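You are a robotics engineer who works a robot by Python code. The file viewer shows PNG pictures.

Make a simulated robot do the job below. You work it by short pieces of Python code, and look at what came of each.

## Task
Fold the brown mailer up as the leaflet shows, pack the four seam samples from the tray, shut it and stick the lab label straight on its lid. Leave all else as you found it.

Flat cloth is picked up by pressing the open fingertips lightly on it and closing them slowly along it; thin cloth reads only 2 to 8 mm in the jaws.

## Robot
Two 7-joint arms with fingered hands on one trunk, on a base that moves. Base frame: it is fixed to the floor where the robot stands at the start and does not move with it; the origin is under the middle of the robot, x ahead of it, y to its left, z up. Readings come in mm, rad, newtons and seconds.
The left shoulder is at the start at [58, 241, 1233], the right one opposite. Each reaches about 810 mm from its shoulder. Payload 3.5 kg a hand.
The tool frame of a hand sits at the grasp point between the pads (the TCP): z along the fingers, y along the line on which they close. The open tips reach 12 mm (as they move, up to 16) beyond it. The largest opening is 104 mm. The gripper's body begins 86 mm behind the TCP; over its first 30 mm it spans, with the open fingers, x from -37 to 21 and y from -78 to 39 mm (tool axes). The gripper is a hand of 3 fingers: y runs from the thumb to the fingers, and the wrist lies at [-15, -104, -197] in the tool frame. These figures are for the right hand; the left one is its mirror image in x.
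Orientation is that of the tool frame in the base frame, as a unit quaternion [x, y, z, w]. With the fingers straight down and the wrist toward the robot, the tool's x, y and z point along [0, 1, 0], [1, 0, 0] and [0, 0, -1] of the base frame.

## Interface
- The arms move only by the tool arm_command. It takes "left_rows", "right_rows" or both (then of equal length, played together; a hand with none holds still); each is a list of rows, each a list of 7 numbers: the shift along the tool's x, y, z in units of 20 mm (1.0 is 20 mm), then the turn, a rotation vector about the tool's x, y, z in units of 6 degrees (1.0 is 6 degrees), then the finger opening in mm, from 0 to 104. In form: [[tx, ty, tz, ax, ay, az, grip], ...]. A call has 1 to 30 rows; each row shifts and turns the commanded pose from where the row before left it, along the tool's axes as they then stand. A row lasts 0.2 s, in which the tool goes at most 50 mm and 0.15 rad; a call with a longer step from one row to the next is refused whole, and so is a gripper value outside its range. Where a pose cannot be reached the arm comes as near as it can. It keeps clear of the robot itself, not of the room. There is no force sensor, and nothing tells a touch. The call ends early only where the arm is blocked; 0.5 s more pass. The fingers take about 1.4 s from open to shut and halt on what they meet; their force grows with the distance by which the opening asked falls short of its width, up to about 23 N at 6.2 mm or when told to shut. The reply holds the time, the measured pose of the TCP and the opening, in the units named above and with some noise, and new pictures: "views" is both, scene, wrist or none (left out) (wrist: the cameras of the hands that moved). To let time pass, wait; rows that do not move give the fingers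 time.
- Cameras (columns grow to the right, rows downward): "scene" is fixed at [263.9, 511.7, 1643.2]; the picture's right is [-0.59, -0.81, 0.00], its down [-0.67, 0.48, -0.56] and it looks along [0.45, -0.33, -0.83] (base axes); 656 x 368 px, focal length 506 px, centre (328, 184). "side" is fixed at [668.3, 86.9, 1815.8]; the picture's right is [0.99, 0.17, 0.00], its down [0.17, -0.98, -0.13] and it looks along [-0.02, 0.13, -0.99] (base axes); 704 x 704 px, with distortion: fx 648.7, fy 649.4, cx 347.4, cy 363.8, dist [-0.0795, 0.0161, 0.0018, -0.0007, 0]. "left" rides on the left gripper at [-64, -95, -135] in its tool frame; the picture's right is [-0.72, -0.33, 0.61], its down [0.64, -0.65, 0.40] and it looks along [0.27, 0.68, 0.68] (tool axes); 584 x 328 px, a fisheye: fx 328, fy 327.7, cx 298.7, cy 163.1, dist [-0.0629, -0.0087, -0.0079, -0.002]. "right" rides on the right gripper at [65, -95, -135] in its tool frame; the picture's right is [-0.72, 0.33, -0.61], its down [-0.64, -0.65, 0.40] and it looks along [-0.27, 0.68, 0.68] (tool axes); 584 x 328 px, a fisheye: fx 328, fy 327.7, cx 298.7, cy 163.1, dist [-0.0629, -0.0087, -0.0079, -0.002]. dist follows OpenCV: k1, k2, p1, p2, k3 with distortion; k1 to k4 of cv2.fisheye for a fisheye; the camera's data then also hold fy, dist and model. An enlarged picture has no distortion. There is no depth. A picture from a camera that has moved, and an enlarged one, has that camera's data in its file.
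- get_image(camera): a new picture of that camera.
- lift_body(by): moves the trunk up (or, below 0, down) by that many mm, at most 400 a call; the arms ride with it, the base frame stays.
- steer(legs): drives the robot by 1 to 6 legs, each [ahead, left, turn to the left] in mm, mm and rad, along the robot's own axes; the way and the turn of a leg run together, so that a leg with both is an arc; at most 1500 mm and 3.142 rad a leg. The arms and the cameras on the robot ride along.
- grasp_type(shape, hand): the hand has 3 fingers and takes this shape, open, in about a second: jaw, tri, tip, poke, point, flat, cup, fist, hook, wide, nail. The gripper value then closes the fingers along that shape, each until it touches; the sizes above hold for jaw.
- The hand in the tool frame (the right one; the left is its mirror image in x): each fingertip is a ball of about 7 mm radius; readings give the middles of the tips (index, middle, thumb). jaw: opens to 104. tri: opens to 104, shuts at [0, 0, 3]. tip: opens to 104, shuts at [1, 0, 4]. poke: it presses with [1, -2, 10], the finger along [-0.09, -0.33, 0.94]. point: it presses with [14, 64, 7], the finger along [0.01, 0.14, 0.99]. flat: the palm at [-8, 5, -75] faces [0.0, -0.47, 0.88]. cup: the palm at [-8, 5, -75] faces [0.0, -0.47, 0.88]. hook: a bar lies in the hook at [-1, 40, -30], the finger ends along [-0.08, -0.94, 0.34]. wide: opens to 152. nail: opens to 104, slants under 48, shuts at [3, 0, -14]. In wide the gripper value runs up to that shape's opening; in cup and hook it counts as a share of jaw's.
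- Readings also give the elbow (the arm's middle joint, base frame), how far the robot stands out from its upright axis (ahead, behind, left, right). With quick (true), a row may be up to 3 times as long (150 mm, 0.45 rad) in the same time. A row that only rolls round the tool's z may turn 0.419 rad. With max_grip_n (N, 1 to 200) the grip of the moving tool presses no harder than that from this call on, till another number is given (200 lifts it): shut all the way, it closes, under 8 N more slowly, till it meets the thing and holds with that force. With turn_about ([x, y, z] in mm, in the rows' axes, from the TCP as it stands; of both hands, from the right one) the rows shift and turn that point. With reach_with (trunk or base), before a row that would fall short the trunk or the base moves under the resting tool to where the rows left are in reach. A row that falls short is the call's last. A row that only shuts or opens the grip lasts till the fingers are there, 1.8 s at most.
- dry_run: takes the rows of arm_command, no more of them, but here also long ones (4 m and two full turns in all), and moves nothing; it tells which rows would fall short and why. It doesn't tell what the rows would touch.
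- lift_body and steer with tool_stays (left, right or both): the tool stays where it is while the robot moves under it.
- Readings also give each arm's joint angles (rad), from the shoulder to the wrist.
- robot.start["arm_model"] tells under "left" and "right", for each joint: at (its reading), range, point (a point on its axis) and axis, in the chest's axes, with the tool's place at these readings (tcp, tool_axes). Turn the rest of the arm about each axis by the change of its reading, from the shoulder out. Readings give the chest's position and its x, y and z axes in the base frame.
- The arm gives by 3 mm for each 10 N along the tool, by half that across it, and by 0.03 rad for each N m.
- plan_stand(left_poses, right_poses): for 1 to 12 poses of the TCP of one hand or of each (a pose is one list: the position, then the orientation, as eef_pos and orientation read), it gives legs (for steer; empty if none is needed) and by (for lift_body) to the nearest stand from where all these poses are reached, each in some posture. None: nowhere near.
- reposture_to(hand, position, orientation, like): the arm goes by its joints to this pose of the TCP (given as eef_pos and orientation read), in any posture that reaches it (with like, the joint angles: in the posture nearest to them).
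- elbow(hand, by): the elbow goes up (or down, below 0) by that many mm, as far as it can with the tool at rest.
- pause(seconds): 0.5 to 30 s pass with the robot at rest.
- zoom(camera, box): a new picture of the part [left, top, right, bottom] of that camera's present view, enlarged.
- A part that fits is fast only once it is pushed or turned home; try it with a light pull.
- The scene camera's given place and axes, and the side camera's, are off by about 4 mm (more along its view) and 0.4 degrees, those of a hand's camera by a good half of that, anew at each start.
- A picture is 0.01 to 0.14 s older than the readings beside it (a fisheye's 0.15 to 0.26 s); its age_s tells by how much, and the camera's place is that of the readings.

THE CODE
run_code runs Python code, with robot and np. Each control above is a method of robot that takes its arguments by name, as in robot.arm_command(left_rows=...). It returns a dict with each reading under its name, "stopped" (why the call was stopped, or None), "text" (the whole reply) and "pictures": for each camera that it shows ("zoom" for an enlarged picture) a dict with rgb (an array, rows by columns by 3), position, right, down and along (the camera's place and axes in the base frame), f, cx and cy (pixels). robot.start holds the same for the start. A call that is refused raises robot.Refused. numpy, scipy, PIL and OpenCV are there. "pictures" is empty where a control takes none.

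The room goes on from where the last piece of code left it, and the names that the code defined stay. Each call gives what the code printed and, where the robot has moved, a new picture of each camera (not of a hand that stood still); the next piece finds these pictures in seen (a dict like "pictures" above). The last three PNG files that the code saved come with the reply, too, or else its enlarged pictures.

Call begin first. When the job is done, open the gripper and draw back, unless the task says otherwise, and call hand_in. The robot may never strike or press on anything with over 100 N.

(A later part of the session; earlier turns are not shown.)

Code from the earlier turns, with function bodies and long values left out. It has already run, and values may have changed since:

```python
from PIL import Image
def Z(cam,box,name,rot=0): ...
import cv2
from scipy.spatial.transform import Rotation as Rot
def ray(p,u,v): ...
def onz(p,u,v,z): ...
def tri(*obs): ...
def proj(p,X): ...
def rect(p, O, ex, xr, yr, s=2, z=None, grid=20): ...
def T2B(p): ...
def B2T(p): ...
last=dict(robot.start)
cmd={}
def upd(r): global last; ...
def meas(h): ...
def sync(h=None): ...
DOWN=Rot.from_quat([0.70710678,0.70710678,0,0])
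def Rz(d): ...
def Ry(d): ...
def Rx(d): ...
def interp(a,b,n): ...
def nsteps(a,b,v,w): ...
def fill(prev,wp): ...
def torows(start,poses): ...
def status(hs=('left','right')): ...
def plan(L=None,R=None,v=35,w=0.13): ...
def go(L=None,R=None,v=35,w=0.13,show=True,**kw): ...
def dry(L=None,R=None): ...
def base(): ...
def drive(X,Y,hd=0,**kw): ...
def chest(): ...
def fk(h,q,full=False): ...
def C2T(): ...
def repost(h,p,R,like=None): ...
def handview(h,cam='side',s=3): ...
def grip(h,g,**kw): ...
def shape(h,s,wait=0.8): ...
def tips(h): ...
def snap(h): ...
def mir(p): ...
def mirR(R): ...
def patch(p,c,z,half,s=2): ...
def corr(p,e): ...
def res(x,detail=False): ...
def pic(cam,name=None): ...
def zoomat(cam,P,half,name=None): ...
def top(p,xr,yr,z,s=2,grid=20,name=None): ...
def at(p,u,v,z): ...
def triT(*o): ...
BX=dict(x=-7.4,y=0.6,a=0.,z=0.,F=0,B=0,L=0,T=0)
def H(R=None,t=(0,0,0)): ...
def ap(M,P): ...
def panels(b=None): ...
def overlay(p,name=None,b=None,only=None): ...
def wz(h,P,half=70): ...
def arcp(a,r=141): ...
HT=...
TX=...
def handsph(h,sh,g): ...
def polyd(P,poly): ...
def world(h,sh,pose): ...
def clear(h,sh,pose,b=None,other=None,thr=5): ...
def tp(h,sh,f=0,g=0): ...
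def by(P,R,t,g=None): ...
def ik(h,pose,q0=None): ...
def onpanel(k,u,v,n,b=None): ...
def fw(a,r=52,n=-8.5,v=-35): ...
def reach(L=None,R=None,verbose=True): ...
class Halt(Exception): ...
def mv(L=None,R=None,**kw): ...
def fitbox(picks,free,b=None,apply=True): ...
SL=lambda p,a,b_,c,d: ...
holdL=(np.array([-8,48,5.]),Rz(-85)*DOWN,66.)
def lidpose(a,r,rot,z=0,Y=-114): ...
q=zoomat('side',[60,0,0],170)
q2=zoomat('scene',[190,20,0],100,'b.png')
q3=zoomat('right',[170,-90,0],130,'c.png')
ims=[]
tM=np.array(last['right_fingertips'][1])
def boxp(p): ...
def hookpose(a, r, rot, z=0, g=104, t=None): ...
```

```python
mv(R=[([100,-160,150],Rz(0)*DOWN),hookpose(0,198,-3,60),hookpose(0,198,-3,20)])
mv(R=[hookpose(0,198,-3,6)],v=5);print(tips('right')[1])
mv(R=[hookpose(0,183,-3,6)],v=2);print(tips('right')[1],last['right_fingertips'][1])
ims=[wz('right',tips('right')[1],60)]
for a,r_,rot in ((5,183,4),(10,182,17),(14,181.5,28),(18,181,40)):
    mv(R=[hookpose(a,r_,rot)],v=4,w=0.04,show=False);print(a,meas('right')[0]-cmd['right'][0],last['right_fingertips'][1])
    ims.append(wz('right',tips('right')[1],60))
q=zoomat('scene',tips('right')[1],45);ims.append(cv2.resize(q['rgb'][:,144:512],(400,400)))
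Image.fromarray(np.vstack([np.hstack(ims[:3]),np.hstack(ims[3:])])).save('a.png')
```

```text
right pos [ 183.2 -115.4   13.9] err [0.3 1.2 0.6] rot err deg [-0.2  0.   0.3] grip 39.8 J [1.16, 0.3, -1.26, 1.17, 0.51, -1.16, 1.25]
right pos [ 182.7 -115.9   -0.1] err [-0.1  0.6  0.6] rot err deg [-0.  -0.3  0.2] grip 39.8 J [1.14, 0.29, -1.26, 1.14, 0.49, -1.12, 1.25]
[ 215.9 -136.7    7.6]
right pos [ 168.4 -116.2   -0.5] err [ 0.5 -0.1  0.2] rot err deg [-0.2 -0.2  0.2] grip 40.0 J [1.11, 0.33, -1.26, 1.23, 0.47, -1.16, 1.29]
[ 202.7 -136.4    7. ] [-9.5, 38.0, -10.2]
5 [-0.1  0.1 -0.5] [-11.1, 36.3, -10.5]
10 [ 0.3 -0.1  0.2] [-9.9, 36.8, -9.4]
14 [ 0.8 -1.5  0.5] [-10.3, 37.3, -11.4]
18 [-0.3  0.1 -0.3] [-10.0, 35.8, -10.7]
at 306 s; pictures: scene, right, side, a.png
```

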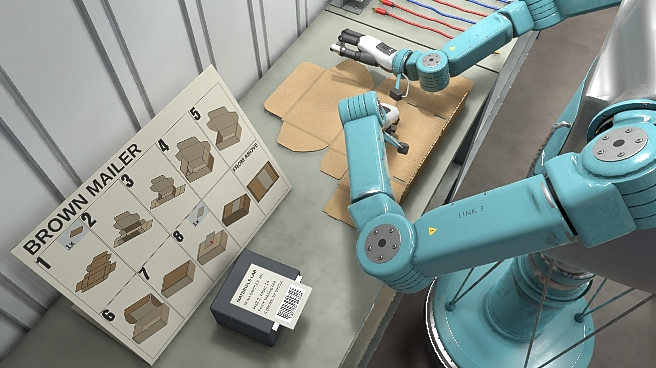

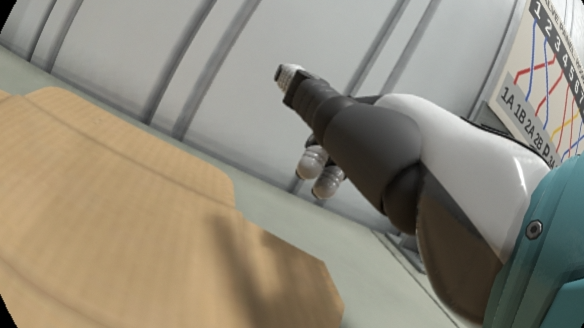

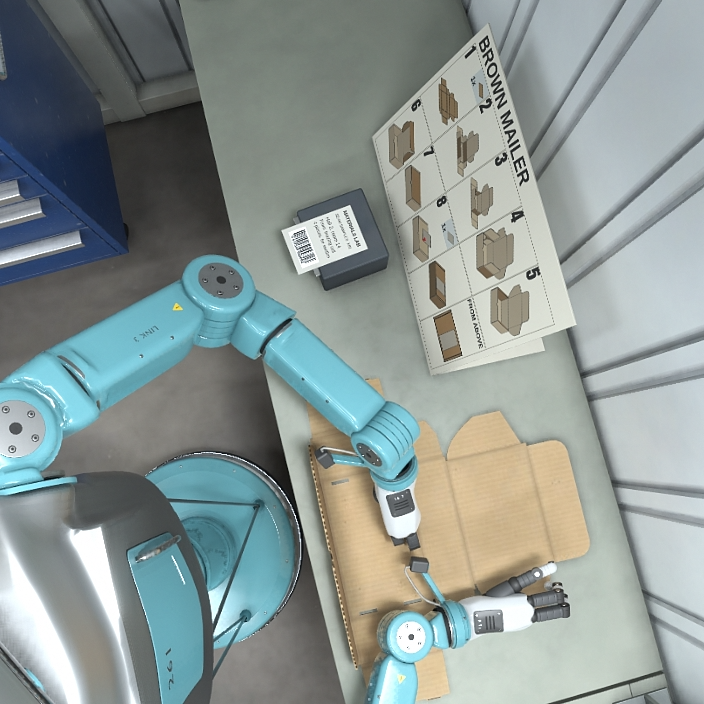

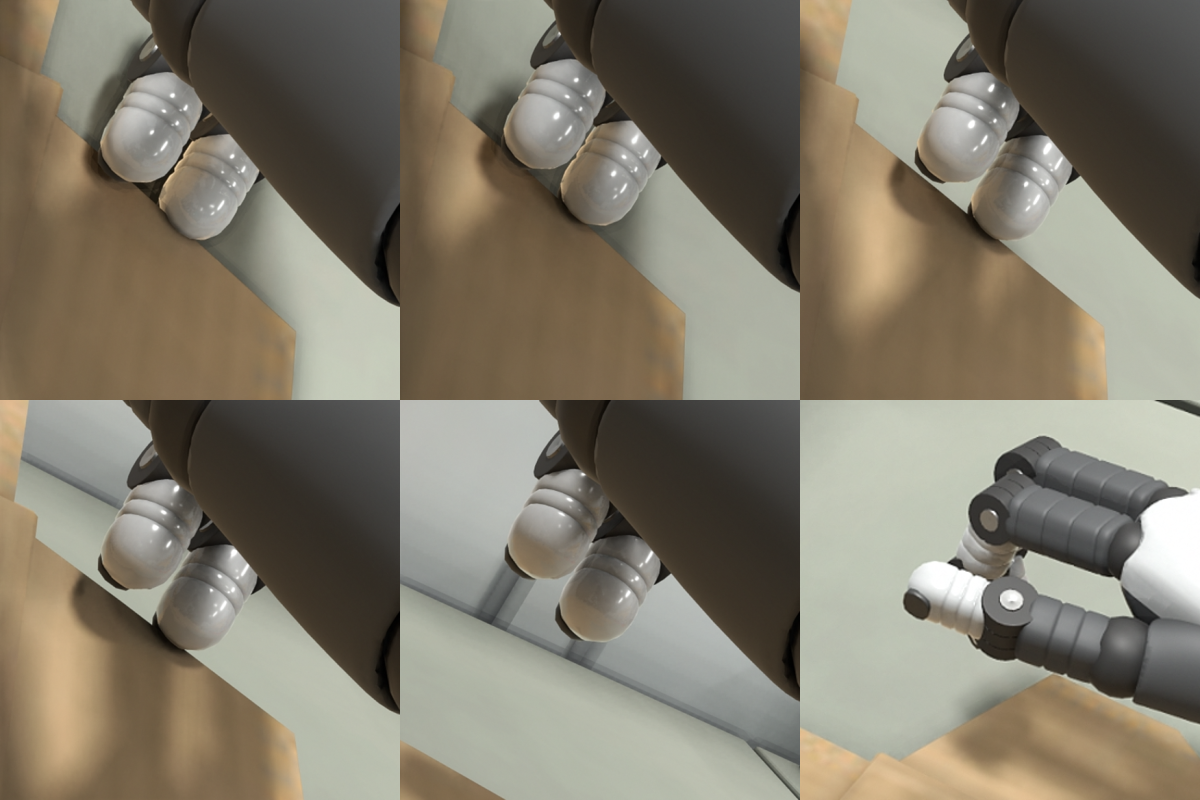

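```python
mv(R=[hookpose(18,200,10),([150,-210,30],Rz(50)*Ry(-20)*DOWN)])
q3=zoomat('right',[200,-100,0],110,'c.png')
q2=zoomat('scene',[220,80,0],60,'b.png')
q=zoomat('side',[200,0,0],110);overlay(q,'a.png')
overlay(q3,'c.png');
```

```text
right pos [ 149.4 -210.2   29. ] err [-0.6 -0.2 -1. ] rot err deg [ 0.2 -0.3  0.5] grip 39.8 J [1.67, 0.69, -2.37, 1.26, 0.76, 0.38, 0.83]
at 310 s; pictures: scene, right, side, b.png, a.png, c.png
```

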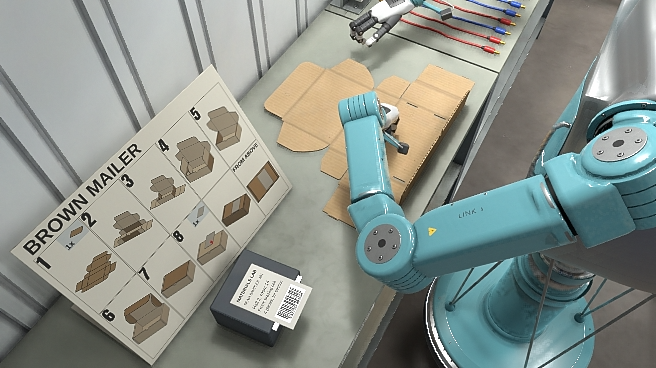

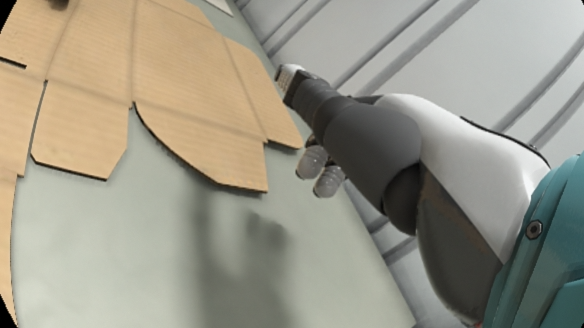

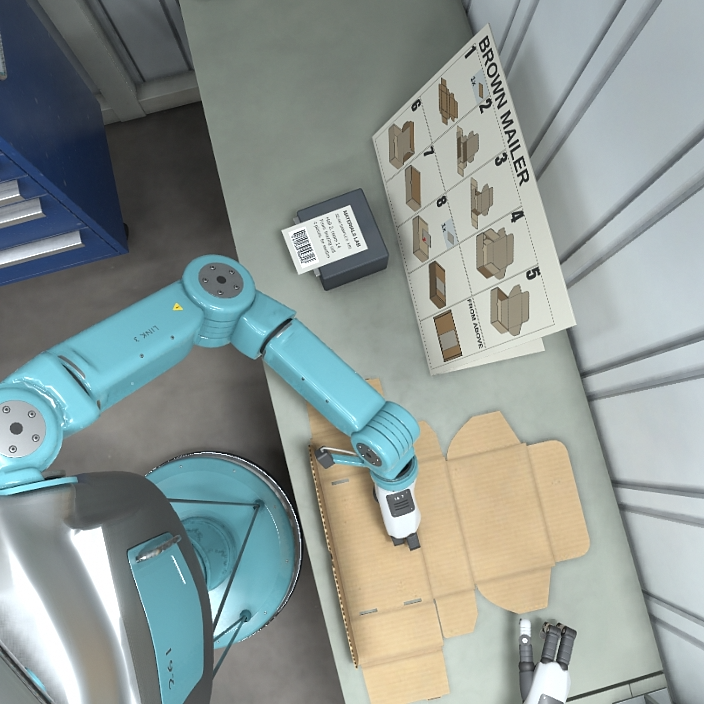

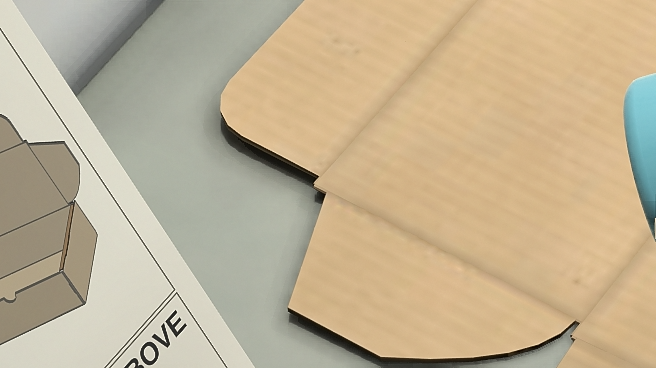

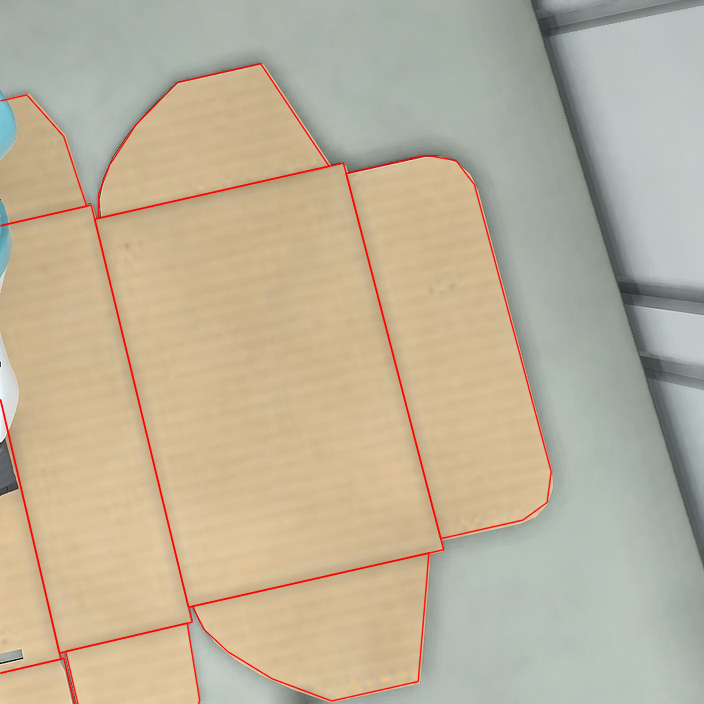

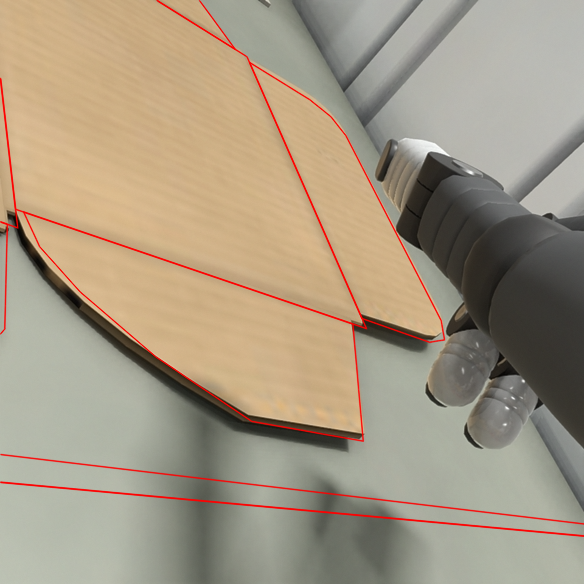

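```python
mv(R=[hookpose(0,200,4,40),hookpose(0,198,4,20)])
mv(R=[hookpose(0,198,4,6.5)],v=5);print(tips('right')[1])
mv(R=[hookpose(0,180,4,6.5)],v=2);print(tips('right')[1],last['right_fingertips'][1])
ims=[wz('right',tips('right')[1],60)]
for a,r_,rot in ((10,177.5,14),(18,175,25),(26,171,36),(33,167,45),(40,163,50)):
    mv(R=[hookpose(a,r_,rot)],v=4,w=0.04,show=False);print(a,meas('right')[0]-cmd['right'][0],last['right_fingertips'][1])
    ims.append(wz('right',tips('right')[1],60))
Image.fromarray(np.vstack([np.hstack(ims[:3]),np.hstack(ims[3:])])).save('a.png')
```

```text
right pos [ 183.  -117.9   10.5] err [-1.  -1.4  1.3] rot err deg [-0.1 -0.   0.3] grip 39.8 J [1.15, 0.36, -1.35, 1.26, 0.38, -1.09, 1.42]
right pos [ 184.4 -116.1   -4.5] err [ 0.4  0.4 -0.2] rot err deg [-0.2  0.1  0.5] grip 39.8 J [1.13, 0.34, -1.36, 1.22, 0.36, -1.06, 1.42]
[ 217.1 -137.1    8. ]
right pos [ 167.7 -118.3   -4.1] err [ 1.7 -2.2  0.2] rot err deg [-0.3 -0.1  0.3] grip 40.1 J [1.12, 0.39, -1.38, 1.32, 0.35, -1.1, 1.47]
[ 202.8 -138.8    6.9] [-9.5, 39.9, -9.4]
10 [ 1.7 -2.8  2.5] [-10.0, 37.0, -9.8]
18 [-1.1  1.   1.2] [-10.4, 35.7, -10.2]
26 [-0.2  0.3  0.5] [-10.4, 35.7, -10.2]
33 [-1.5  0.   0.1] [-10.4, 35.7, -10.2]
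40 [ 0.5 -0.6 -0.2] [-10.4, 35.7, -10.2]
at 323 s; pictures: scene, right, side, a.png
```

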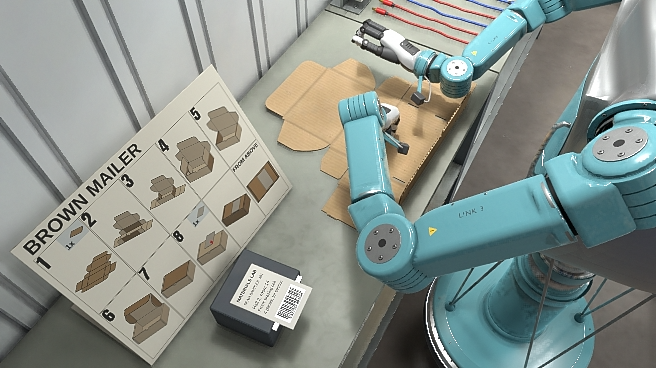

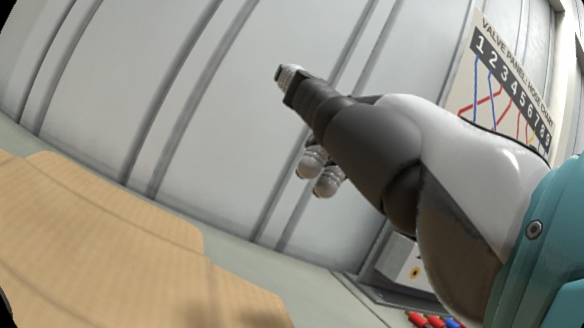

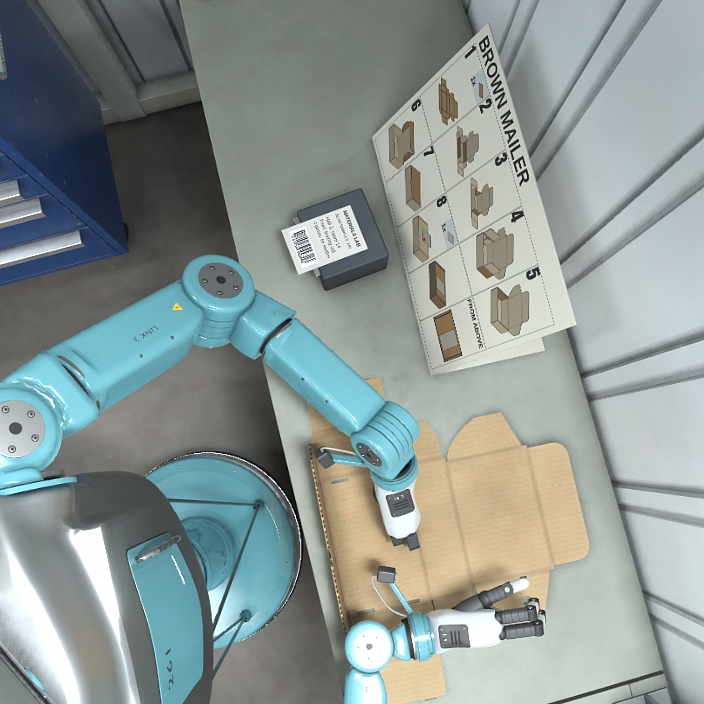

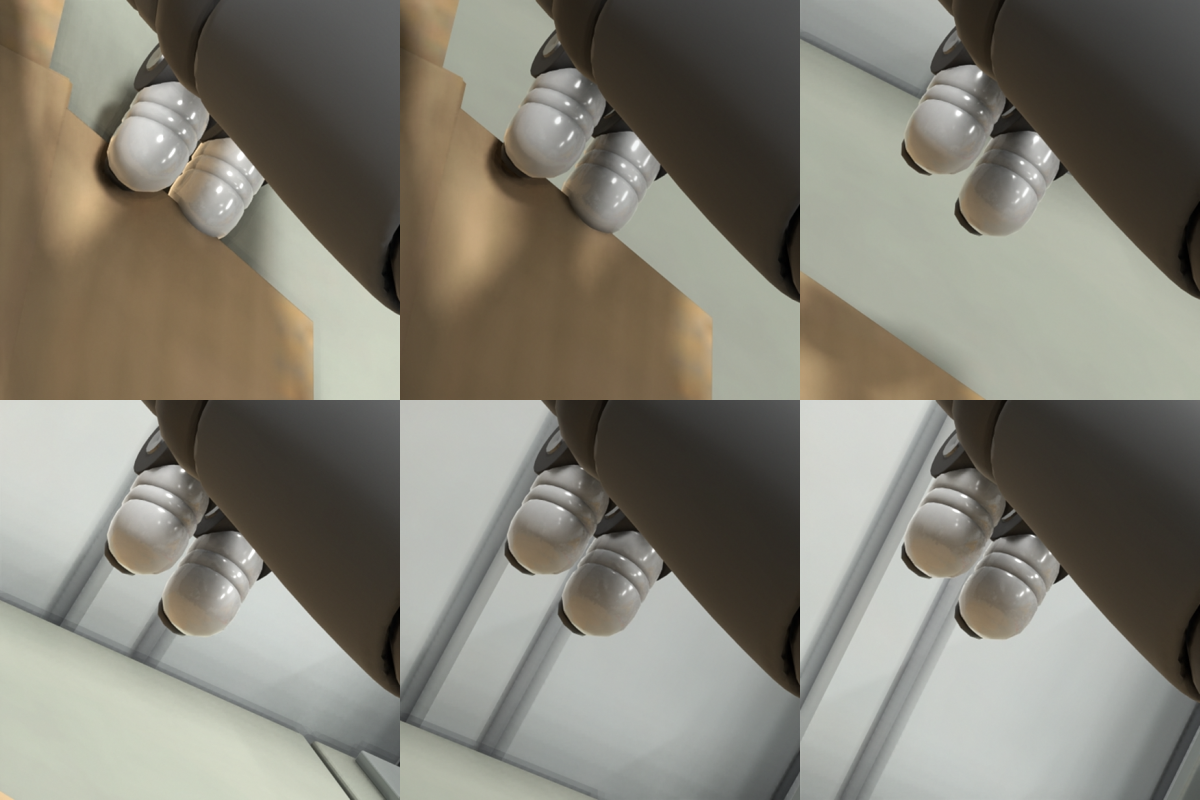

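```python
mv(L=[([-8,48,120],None),([-20,130,140],Rz(-40)*DOWN)],R=[([100,-160,170],DOWN),([-20,-130,140],Rz(40)*DOWN)])
shape('left','poke',0);shape('right','poke',1.2)
drive(-520,0)
q=zoomat('side',[20,0,0],170);overlay(q,'a.png')
print(last['left_fingertips'],last['right_fingertips'])
```

```text
left pos [-20.7 130.  139.3] err [-0.7 -0.  -0.7] rot err deg [ 0.  -0.1 -0. ] grip 64.5 J [0.99, 0.86, -0.98, 2.26, 0.89, -1.28, 0.52]
right pos [ -19.7 -129.9  138.3] err [ 0.3  0.1 -1.7] rot err deg [-0.1 -0.2  0.1] grip 39.9 J [1.31, 0.95, -1.36, 2.27, 0.92, -1.1, 0.67]
None (array([-518. ,   -0.4]), np.float64(0.13554713712000785))
[[-1.2, 0.1, 2.7], [8.8, -4.1, -47.1], [-5.8, -2.9, -41.4]] [[1.7, 0.9, 2.2], [-8.5, -3.5, -47.6], [6.5, -2.9, -40.7]]
at 332 s; pictures: scene, right, left, side, a.png
```

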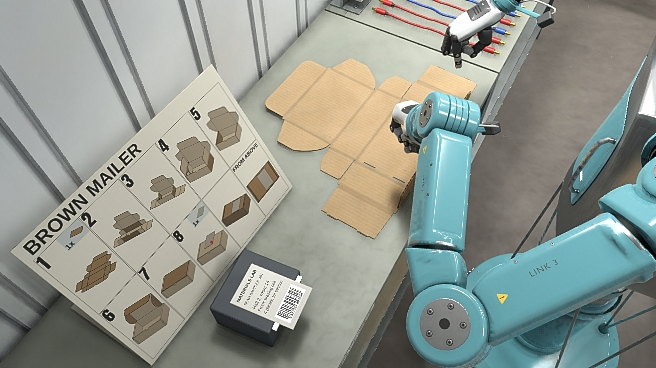

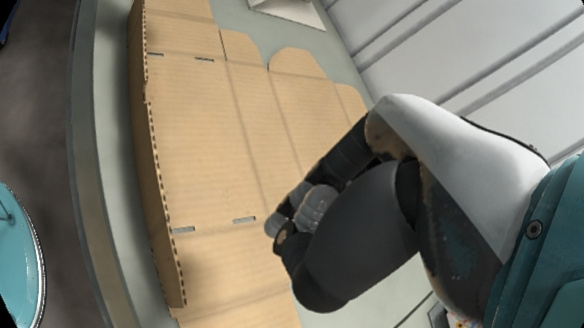

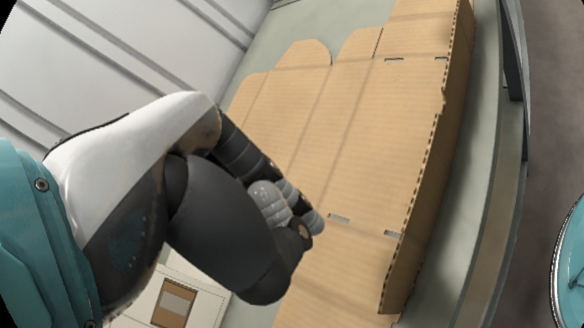

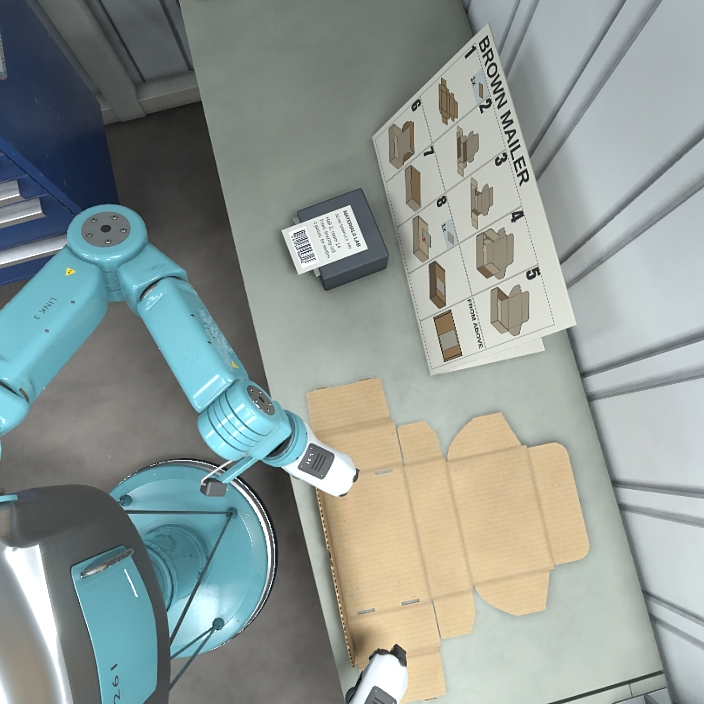

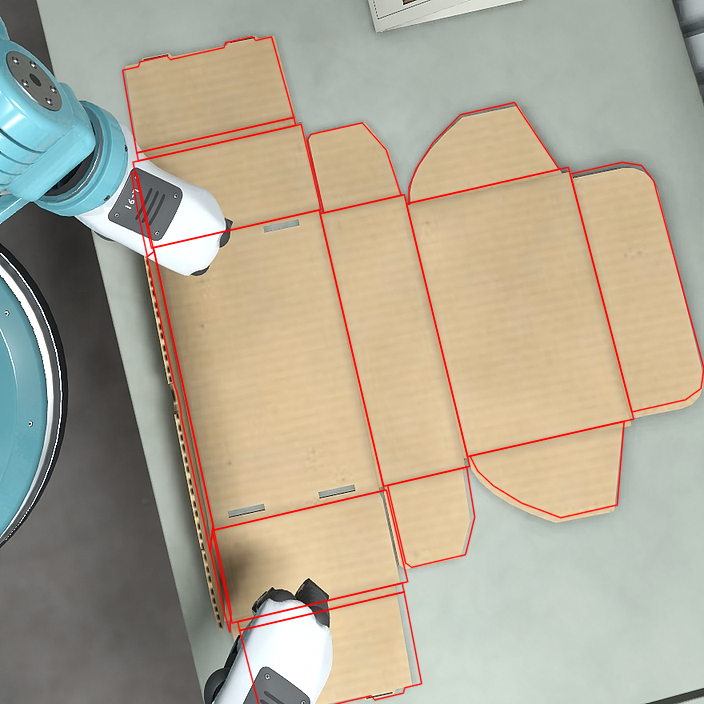

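```python
fitbox(SL(q,None,(282,226),(247,510),(337,491)),['x','y','a'])
tPL=np.array(last['left_fingertips'][0]);tPR=np.array(last['right_fingertips'][0])
PL=Ry(14)*Rz(-85)*DOWN;PR=mirR(PL)
def both(P,R=PL): return by(P,R,tPL),by(mir(P),mirR(R),tPR)
a,b=both([-189,75,14]);print(clear('left','poke',(*a[:2],0),dict(BX,x=-130,a=0,y=0),('poke',(*b[:2],0)),thr=10))
w=[both(P) for P in ([-85,75,110],[-85,75,14])]
mv(L=[x[0] for x in w],R=[x[1] for x in w])
a,b=both([-189,75,14]);mv(L=[a],R=[b],v=8)
q=zoomat('side',[-60,0,0],170);overlay(q,'a.png',dict(BX,x=-130,a=0));
```

```text
{'x': -46.5, 'y': 0.3, 'a': -2.8} res [-0. -1. -0.  0.  0.  0.]
base-I3 5.1; F-I3 -0.5; FEl-T2 0.9
left pos [-81.4  75.7  15.7] err [ 1.8  0.5 -0.6] rot err deg [ 0.   0.2 -0. ] grip 0.0 J [0.97, 0.52, -1.09, 1.48, 1.52, -1.22, -0.7]
right pos [-82.3 -76.6  16.1] err [ 0.6 -0.6  0.4] rot err deg [ 0.   0.1 -0.2] grip 0.1 J [1.17, 0.58, -1.41, 1.5, 1.72, -1.02, -0.7]
left pos [-185.8   74.8   17.3] err [ 1.4 -0.4  1. ] rot err deg [ 0.   0.2 -0. ] grip 0.0 J [0.83, 0.71, -1.15, 1.94, 1.37, -1.11, -0.43]
right pos [-185.9  -75.8   16.6] err [1.  0.2 0.9] rot err deg [ 0.   0.1 -0.2] grip 0.1 J [1.1, 0.76, -1.5, 1.95, 1.48, -0.89, -0.37]
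at 338 s; pictures: scene, right, left, side, a.png
```

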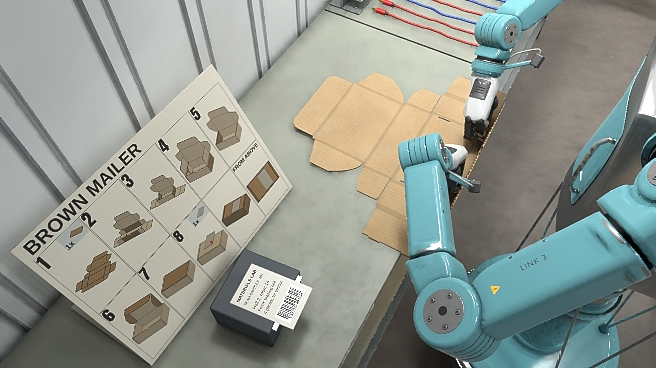

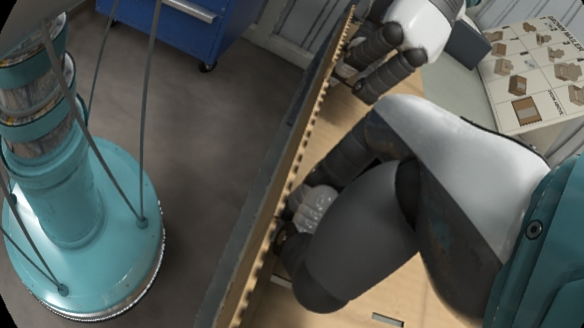

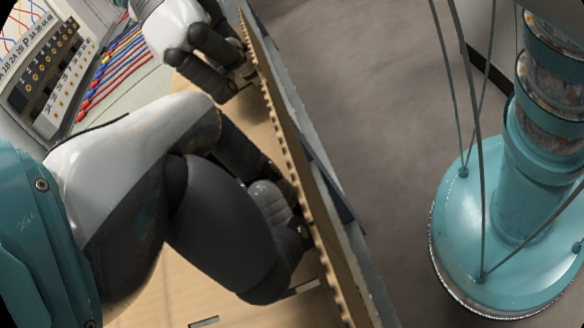

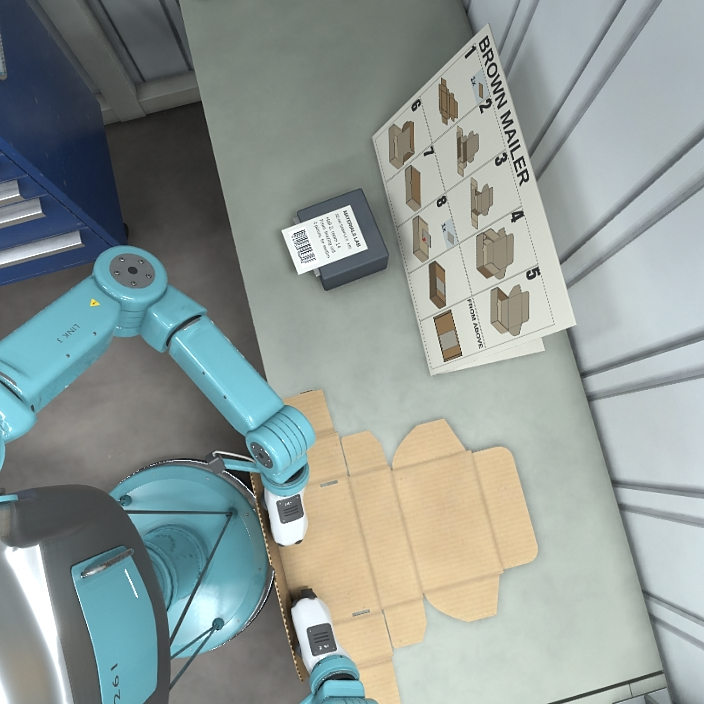

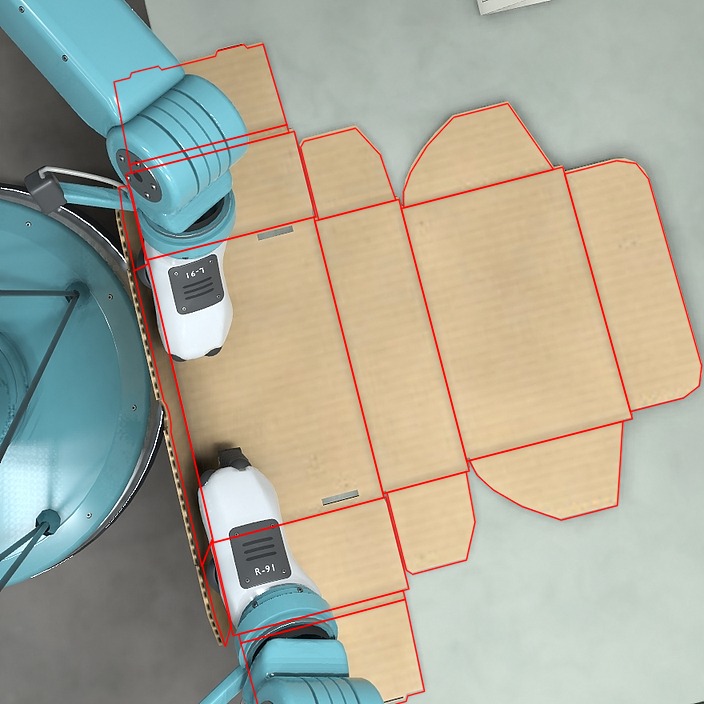

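```python
BX.update(x=-130,y=1.2,a=0,F=86.5,L=2,tilt=0)
_pan=panels
def panels(b=None):
    b=b or BX;out=_pan(b);t=b.get('tilt',0)
    if t:
        M=H(None,(-152,0,0))@H(Ry(-t))@H(None,(152,0,0));out={k:(M@v[0],v[1]) for k,v in out.items()}
    return out
SIDE0=Rot.from_matrix(np.array([[1,0,0],[0,0,-1],[0,1,0]],float).T)   # x radial, y down, z to the left
tJ=np.array([-2.5,28,4.2])
def sidepose(th,r=112,Y=-106,rot=None,beta=10,n=-8.5,g=42,yaw=0):
    t=np.radians(th);P=boxp([66.7+r*np.cos(t)-n*np.sin(t),Y,0.8+r*np.sin(t)+n*np.cos(t)])
    return by(P,Rz(BX['a'])*Ry(-(th if rot is None else rot))*SIDE0*Rx(-beta)*Ry(yaw),tJ,g)
ps=sidepose(22,rot=12);print(ps[0],clear('right','jaw',ps,dict(BX,tilt=18,B=-6),thr=15))
holdL=(boxp([36,45,5]),Rz(-88)*DOWN,80.)
hold2=(boxp([-22,42,6]),Ry(-12)*Rz(-88)*DOWN,90.)
q_=None
for th in (22,40,60,80,100,115,126):
    ps=sidepose(th,rot=th-8);b=dict(BX,B=th-4,L=12);q_,e=ik('right',ps,q_)
    print(th,ps[0],clear('right','jaw',ps,b,('jaw',holdL if th<85 else hold2),thr=8),'|',clear('left','jaw',holdL if th<85 else hold2,b,thr=12),np.round(q_,1),round(e,1))
```

```text
[  40.3 -104.1   63.1] L-M3 12.1; LFr-M3 10.5; table-M1 8.2
22 [  39.3 -104.1   62.9] L-M3 3.4; LFr-M3 0.2 | base-M3 -7.6; B-M3 10.2; Sl-T3 7.7; table-M3 -6.0 [ 1.3  0.7 -1.6  1.4  2.  -0.7  1.7] 0.1
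40 [  15.1 -104.1   91.6] L-M3 3.4; LFr-M3 0.2 | base-M3 -7.6; B-M3 10.2; Sl-T3 7.7; table-M3 -6.0 [ 1.2  0.9 -1.6  1.7  1.6 -0.4  1.9] 0.1
60 [ -20.7 -104.1  112.9] L-M3 3.4; LFr-M3 0.2 | base-M3 -7.6; B-M3 10.2; Sl-T3 7.7; table-M3 -6.0 [ 0.7  1.  -1.1  1.9  0.9 -0.3  2.1] 0.1
80 [ -61.6 -104.1  120.7] L-M3 3.4; LFr-M3 0.2 | base-M3 -7.6; B-M3 10.2; L-wrist 4.8; LFl-wrist -2.1; Sl-T3 7.7; table-M3 -6.0 [ 0.2  0.9 -0.7  2.   0.6 -0.1  2. ] 0.1
100 [-102.8 -104.1  114.1] L-M3 3.4; LFr-M3 0.2 | base-I3 -6.7; Sl-T3 6.0; table-T3 -3.9 [ 0.   0.8 -0.6  2.   0.4  0.2  1.7] 0.0
115 [-130.7 -104.1  100. ] L-M3 3.4; LFr-M3 0.2 | base-I3 -6.7; L-wrist -11.4; T-wrist -7.0; LFl-wrist -16.2; Sl-T3 6.0; table-T3 -3.9 [-0.   0.7 -0.6  1.8  0.3  0.6  1.6] 0.0
126 [-148.4 -104.1   85.3] L-M3 3.4; FEr-T1 -1.4; LFr-M3 0.2; Ir-wrist 6.5 | base-I3 -6.7; L-wrist -18.0; T-wrist -9.1; LFl-wrist -21.5; Sl-T3 6.0; table-T3 -3.9 [-0.   0.6 -0.6  1.6  0.2  0.8  1.5] 0.0
at 338 s; pictures: none, as the robot has not moved
```

```python
mv(L=[by([-180,75,16],PL,tPL),by([-182,20,16],PL,tPL)],R=[by([-175,-75,16],PR,tPR),by([-165,-75,110],PR,tPR),([-40,-220,130],Rz(70)*DOWN)],v=25)
shape('right','jaw',0.5)
mv(R=[sidepose(22,rot=12,Y=-215,r=125),sidepose(22,rot=12,Y=-190)])
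def tiltp(t): 
    t=np.radians(t);return by([-152-30*np.cos(t)-8.5*np.sin(t),20,-30*np.sin(t)+8.5*np.cos(t)-1],PL,tPL)
mv(L=[tiltp(0),tiltp(9),tiltp(18)],v=2)
q3=zoomat('right',[30,-100,30],140);overlay(q3,'a.png',dict(BX,tilt=18,B=-6))
q2=zoomat('scene',[20,0,30],130);overlay(q2,'b.png',dict(BX,tilt=18,B=-6));
```

```text
left pos [-178.9   22.1   19.4] err [1.3 1.8 1.1] rot err deg [ 0.   0.2 -0. ] grip 0.0 J [0.87, 0.54, -1.19, 1.86, 1.29, -1.13, -0.34]
right pos [ -38.5 -221.7  131.6] err [ 1.5 -1.7  1.6] rot err deg [ 0.2 -0.1 -0.3] grip 0.1 J [1.29, 1.06, -1.27, 1.82, 1.7, -0.99, -0.59]
right pos [  41.2 -188.8   64.4] err [ 0.9 -0.7  1.3] rot err deg [-0.2 -0.  -0. ] grip 40.9 J [1.22, 0.84, -1.46, 1.25, 2.14, -0.87, 1.49]
left pos [-179.    19.9    1.4] err [ 2.4 -0.3  1.3] rot err deg [ 0.   0.3 -0. ] grip 0.0 J [0.84, 0.53, -1.2, 1.83, 1.28, -1.11, -0.37]
at 351 s; pictures: scene, right, left, side, a.png, b.png
```

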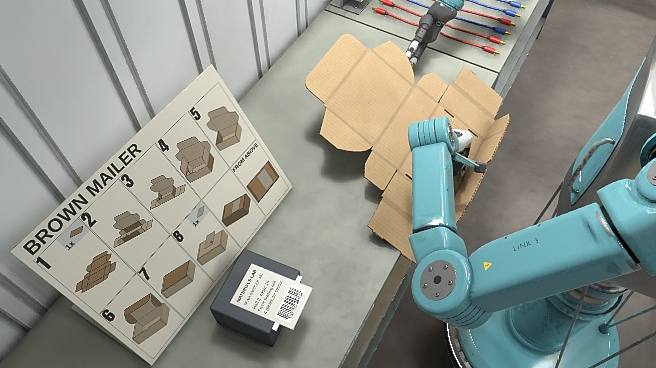

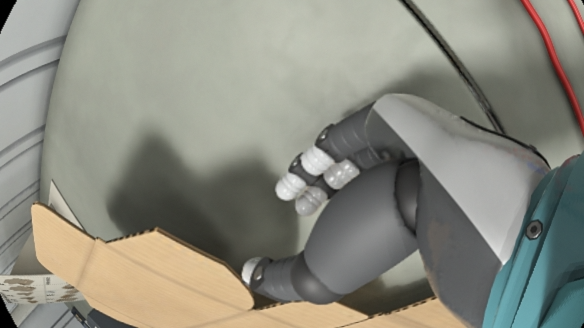

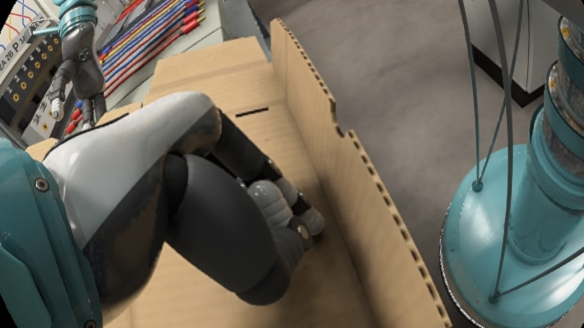

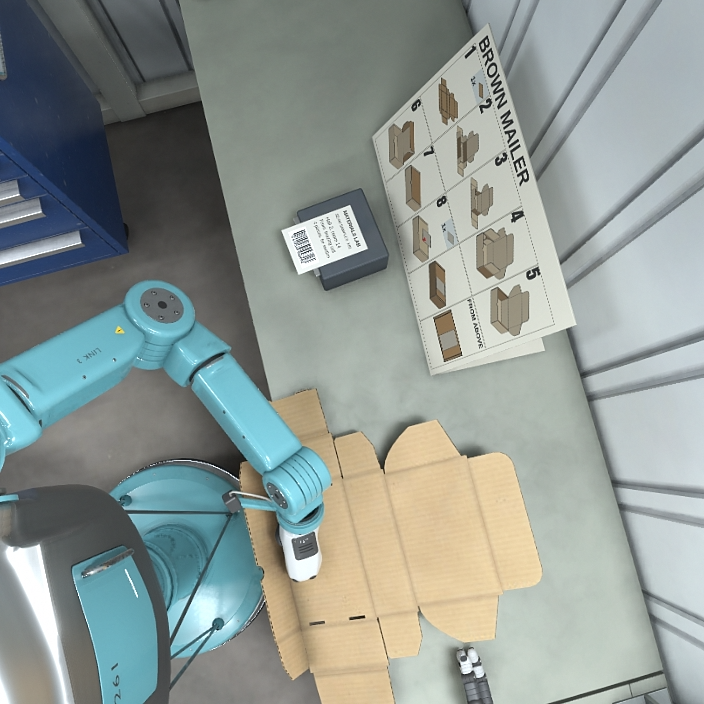

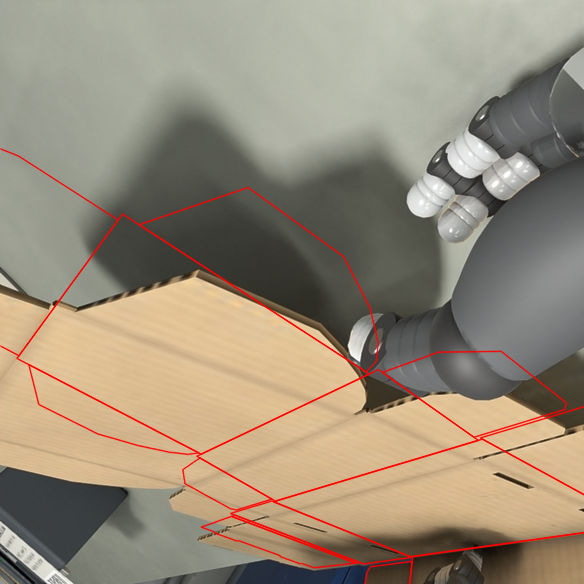

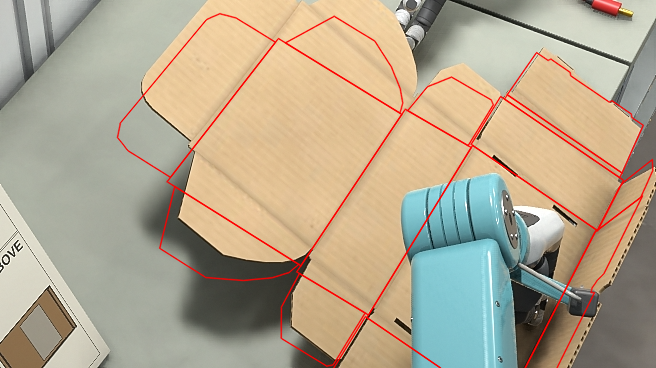

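```python
BX.update(tilt=20,B=0)
fitbox([(q2,'L',(130.5,98.2,.7),(188,145)),(q2,'LFl',(58.5,-102,.7),(179,217)),(q2,'LFl',(58.5,-58,.7),(225,256)),(q3,'LFr',(58.5,102,.7),(197,276)),(q3,'LFr',(58.5,58,.7),(320,329)),(q2,'base',(35.1,-102.2,.7),(504,165)),(q2,'base',(-35.1,-102.2,.7),(565,214)),(q2,'Ir',(66.5,61,.7),(541,50)),(q3,'base',(35.1,-102.2,.7),(513,481))],['tilt','B','L','x'])
for th in (26,30,34):
    print(th,[clear('right','jaw',sidepose(th,rot=18,Y=Y,g=50),thr=30) for Y in (-150,-106)])
```

```text
{'tilt': 24.7, 'B': -5.4, 'L': 6.2, 'x': -130.4} res [-6.  8. -6.  8. -8.  4. -1.  3.  0.  0. -1.  1. -1.  1.  1. -4.  3. -1.]
26 ['LFr-T3 14.1; table-M1 13.1', 'L-T3 14.1; LFr-T3 14.2; table-M1 13.1']
30 ['LFr-T3 21.9; table-M1 20.3', 'L-T3 21.9; LFr-T3 22.0; table-M1 20.3']
34 ['LFr-I3 18.8; table-M1 27.2', 'B-M3 29.0; L-M3 18.5; LFr-M3 17.1; table-M1 27.2']
at 351 s; pictures: none, as the robot has not moved
```

```python
mv(R=[sidepose(31,rot=20,Y=-190,g=54),sidepose(31,rot=20,Y=-104,g=54)],v=12)
mv(L=[tiltp(9),tiltp(0),by([-180,20,25],PL,tPL)],v=3)
BX.update(tilt=0)
q2=zoomat('scene',[-20,0,30],150);overlay(q2,'b.png',dict(BX,tilt=12,B=3,L=2));
```

```text
right pos [  31.3 -103.6   79.5] err [ 1.9 -1.5  0.8] rot err deg [ 0.  -0.1 -0. ] grip 52.6 J [1.26, 0.8, -1.57, 1.51, 1.9, -0.57, 1.77]
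left pos [-177.3   20.9   29.3] err [0.9 0.7 2. ] rot err deg [ 0.   0.2 -0. ] grip 0.0 J [0.88, 0.54, -1.18, 1.87, 1.3, -1.15, -0.32]
at 356 s; pictures: scene, right, left, side, b.png
```

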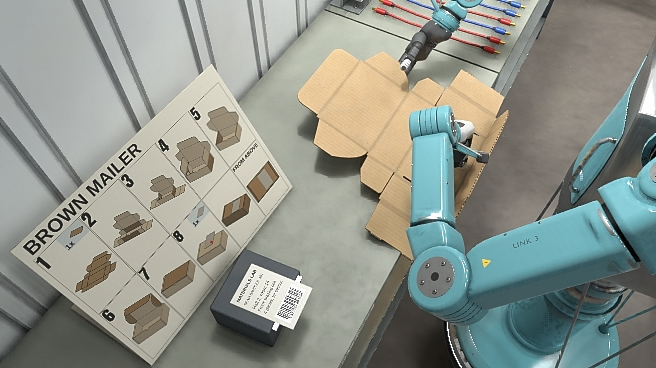

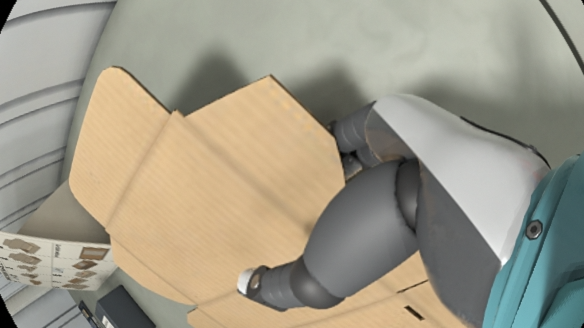

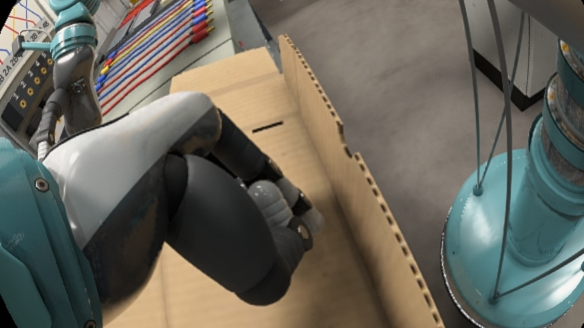

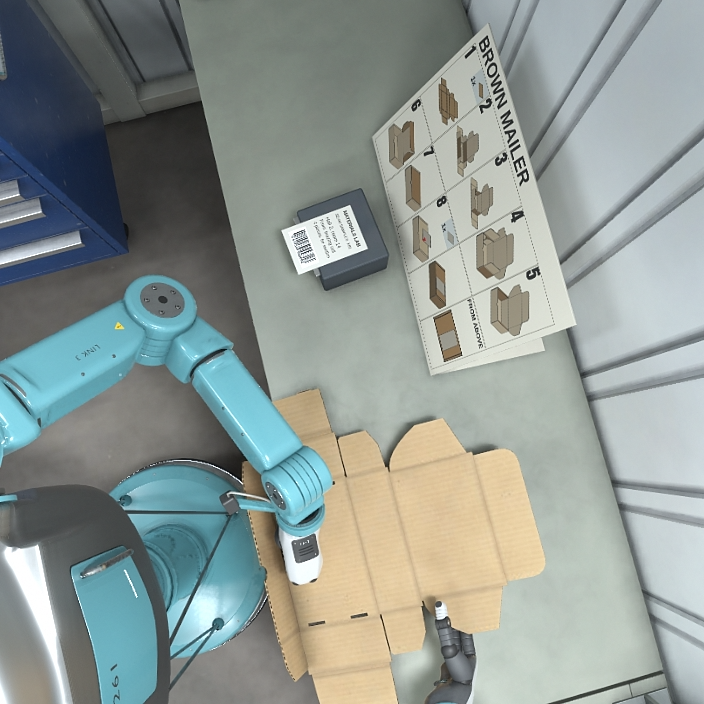

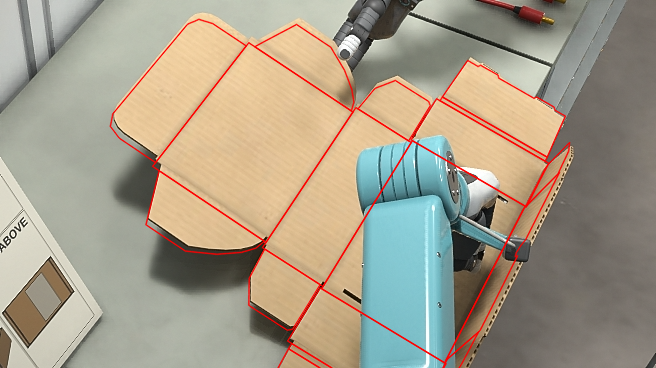

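```python
mv(L=[by([-165,30,125],PL,tPL)],v=20)
shape('left','jaw',0.5)
holdL=(boxp([34,40,6]),Rz(-88)*DOWN,100.)
mv(L=[(boxp([20,40,110]),holdL[1],100),(boxp([30,40,45]),holdL[1])])
mv(L=[holdL],v=6)
mv(R=[sidepose(th,rot=th-9,g=54,Y=-104) for th in (40,50,60,70,78)],v=8,w=0.07);status(['left'])
q2=zoomat('scene',[-60,0,80],150);overlay(q2,'b.png',dict(BX,B=74,L=10))
q=zoomat('side',[-80,0,0],170);overlay(q,'a.png',dict(BX,B=74,L=10));
```

```text
left pos [-162.3   30.9  130. ] err [0.9 0.7 2.7] rot err deg [ 0.   0.2 -0. ] grip 0.0 J [1.05, 0.56, -1.06, 1.99, 1.46, -1.32, -0.18]
left pos [-99.6  42.2  45.8] err [0.8 1.  0.8] rot err deg [0.2 0.1 0.1] grip 98.0 J [0.97, 0.56, -1.14, 1.81, 1.27, -1.12, -0.52]
left pos [-94.   39.8  12.5] err [ 2.4 -1.4  6.5] rot err deg [-1.  -0.5  0.1] grip 97.2 J [0.91, 0.55, -1.15, 1.72, 1.26, -1.04, -0.62]
right pos [ -56.1 -102.9  122.6] err [ 1.6 -0.9  1.5] rot err deg [ 0.2 -0.3 -0.2] grip 54.4 J [0.37, 0.93, -0.84, 2.02, 0.24, -0.14, 2.38]
left pos [-95.   41.   13.6] err [ 1.4 -0.2  7.6] rot err deg [-1.1 -0.4 -0.1] grip 91.6 J [0.91, 0.55, -1.15, 1.73, 1.27, -1.04, -0.62]
at 368 s; pictures: scene, right, left, side, b.png, a.png
```

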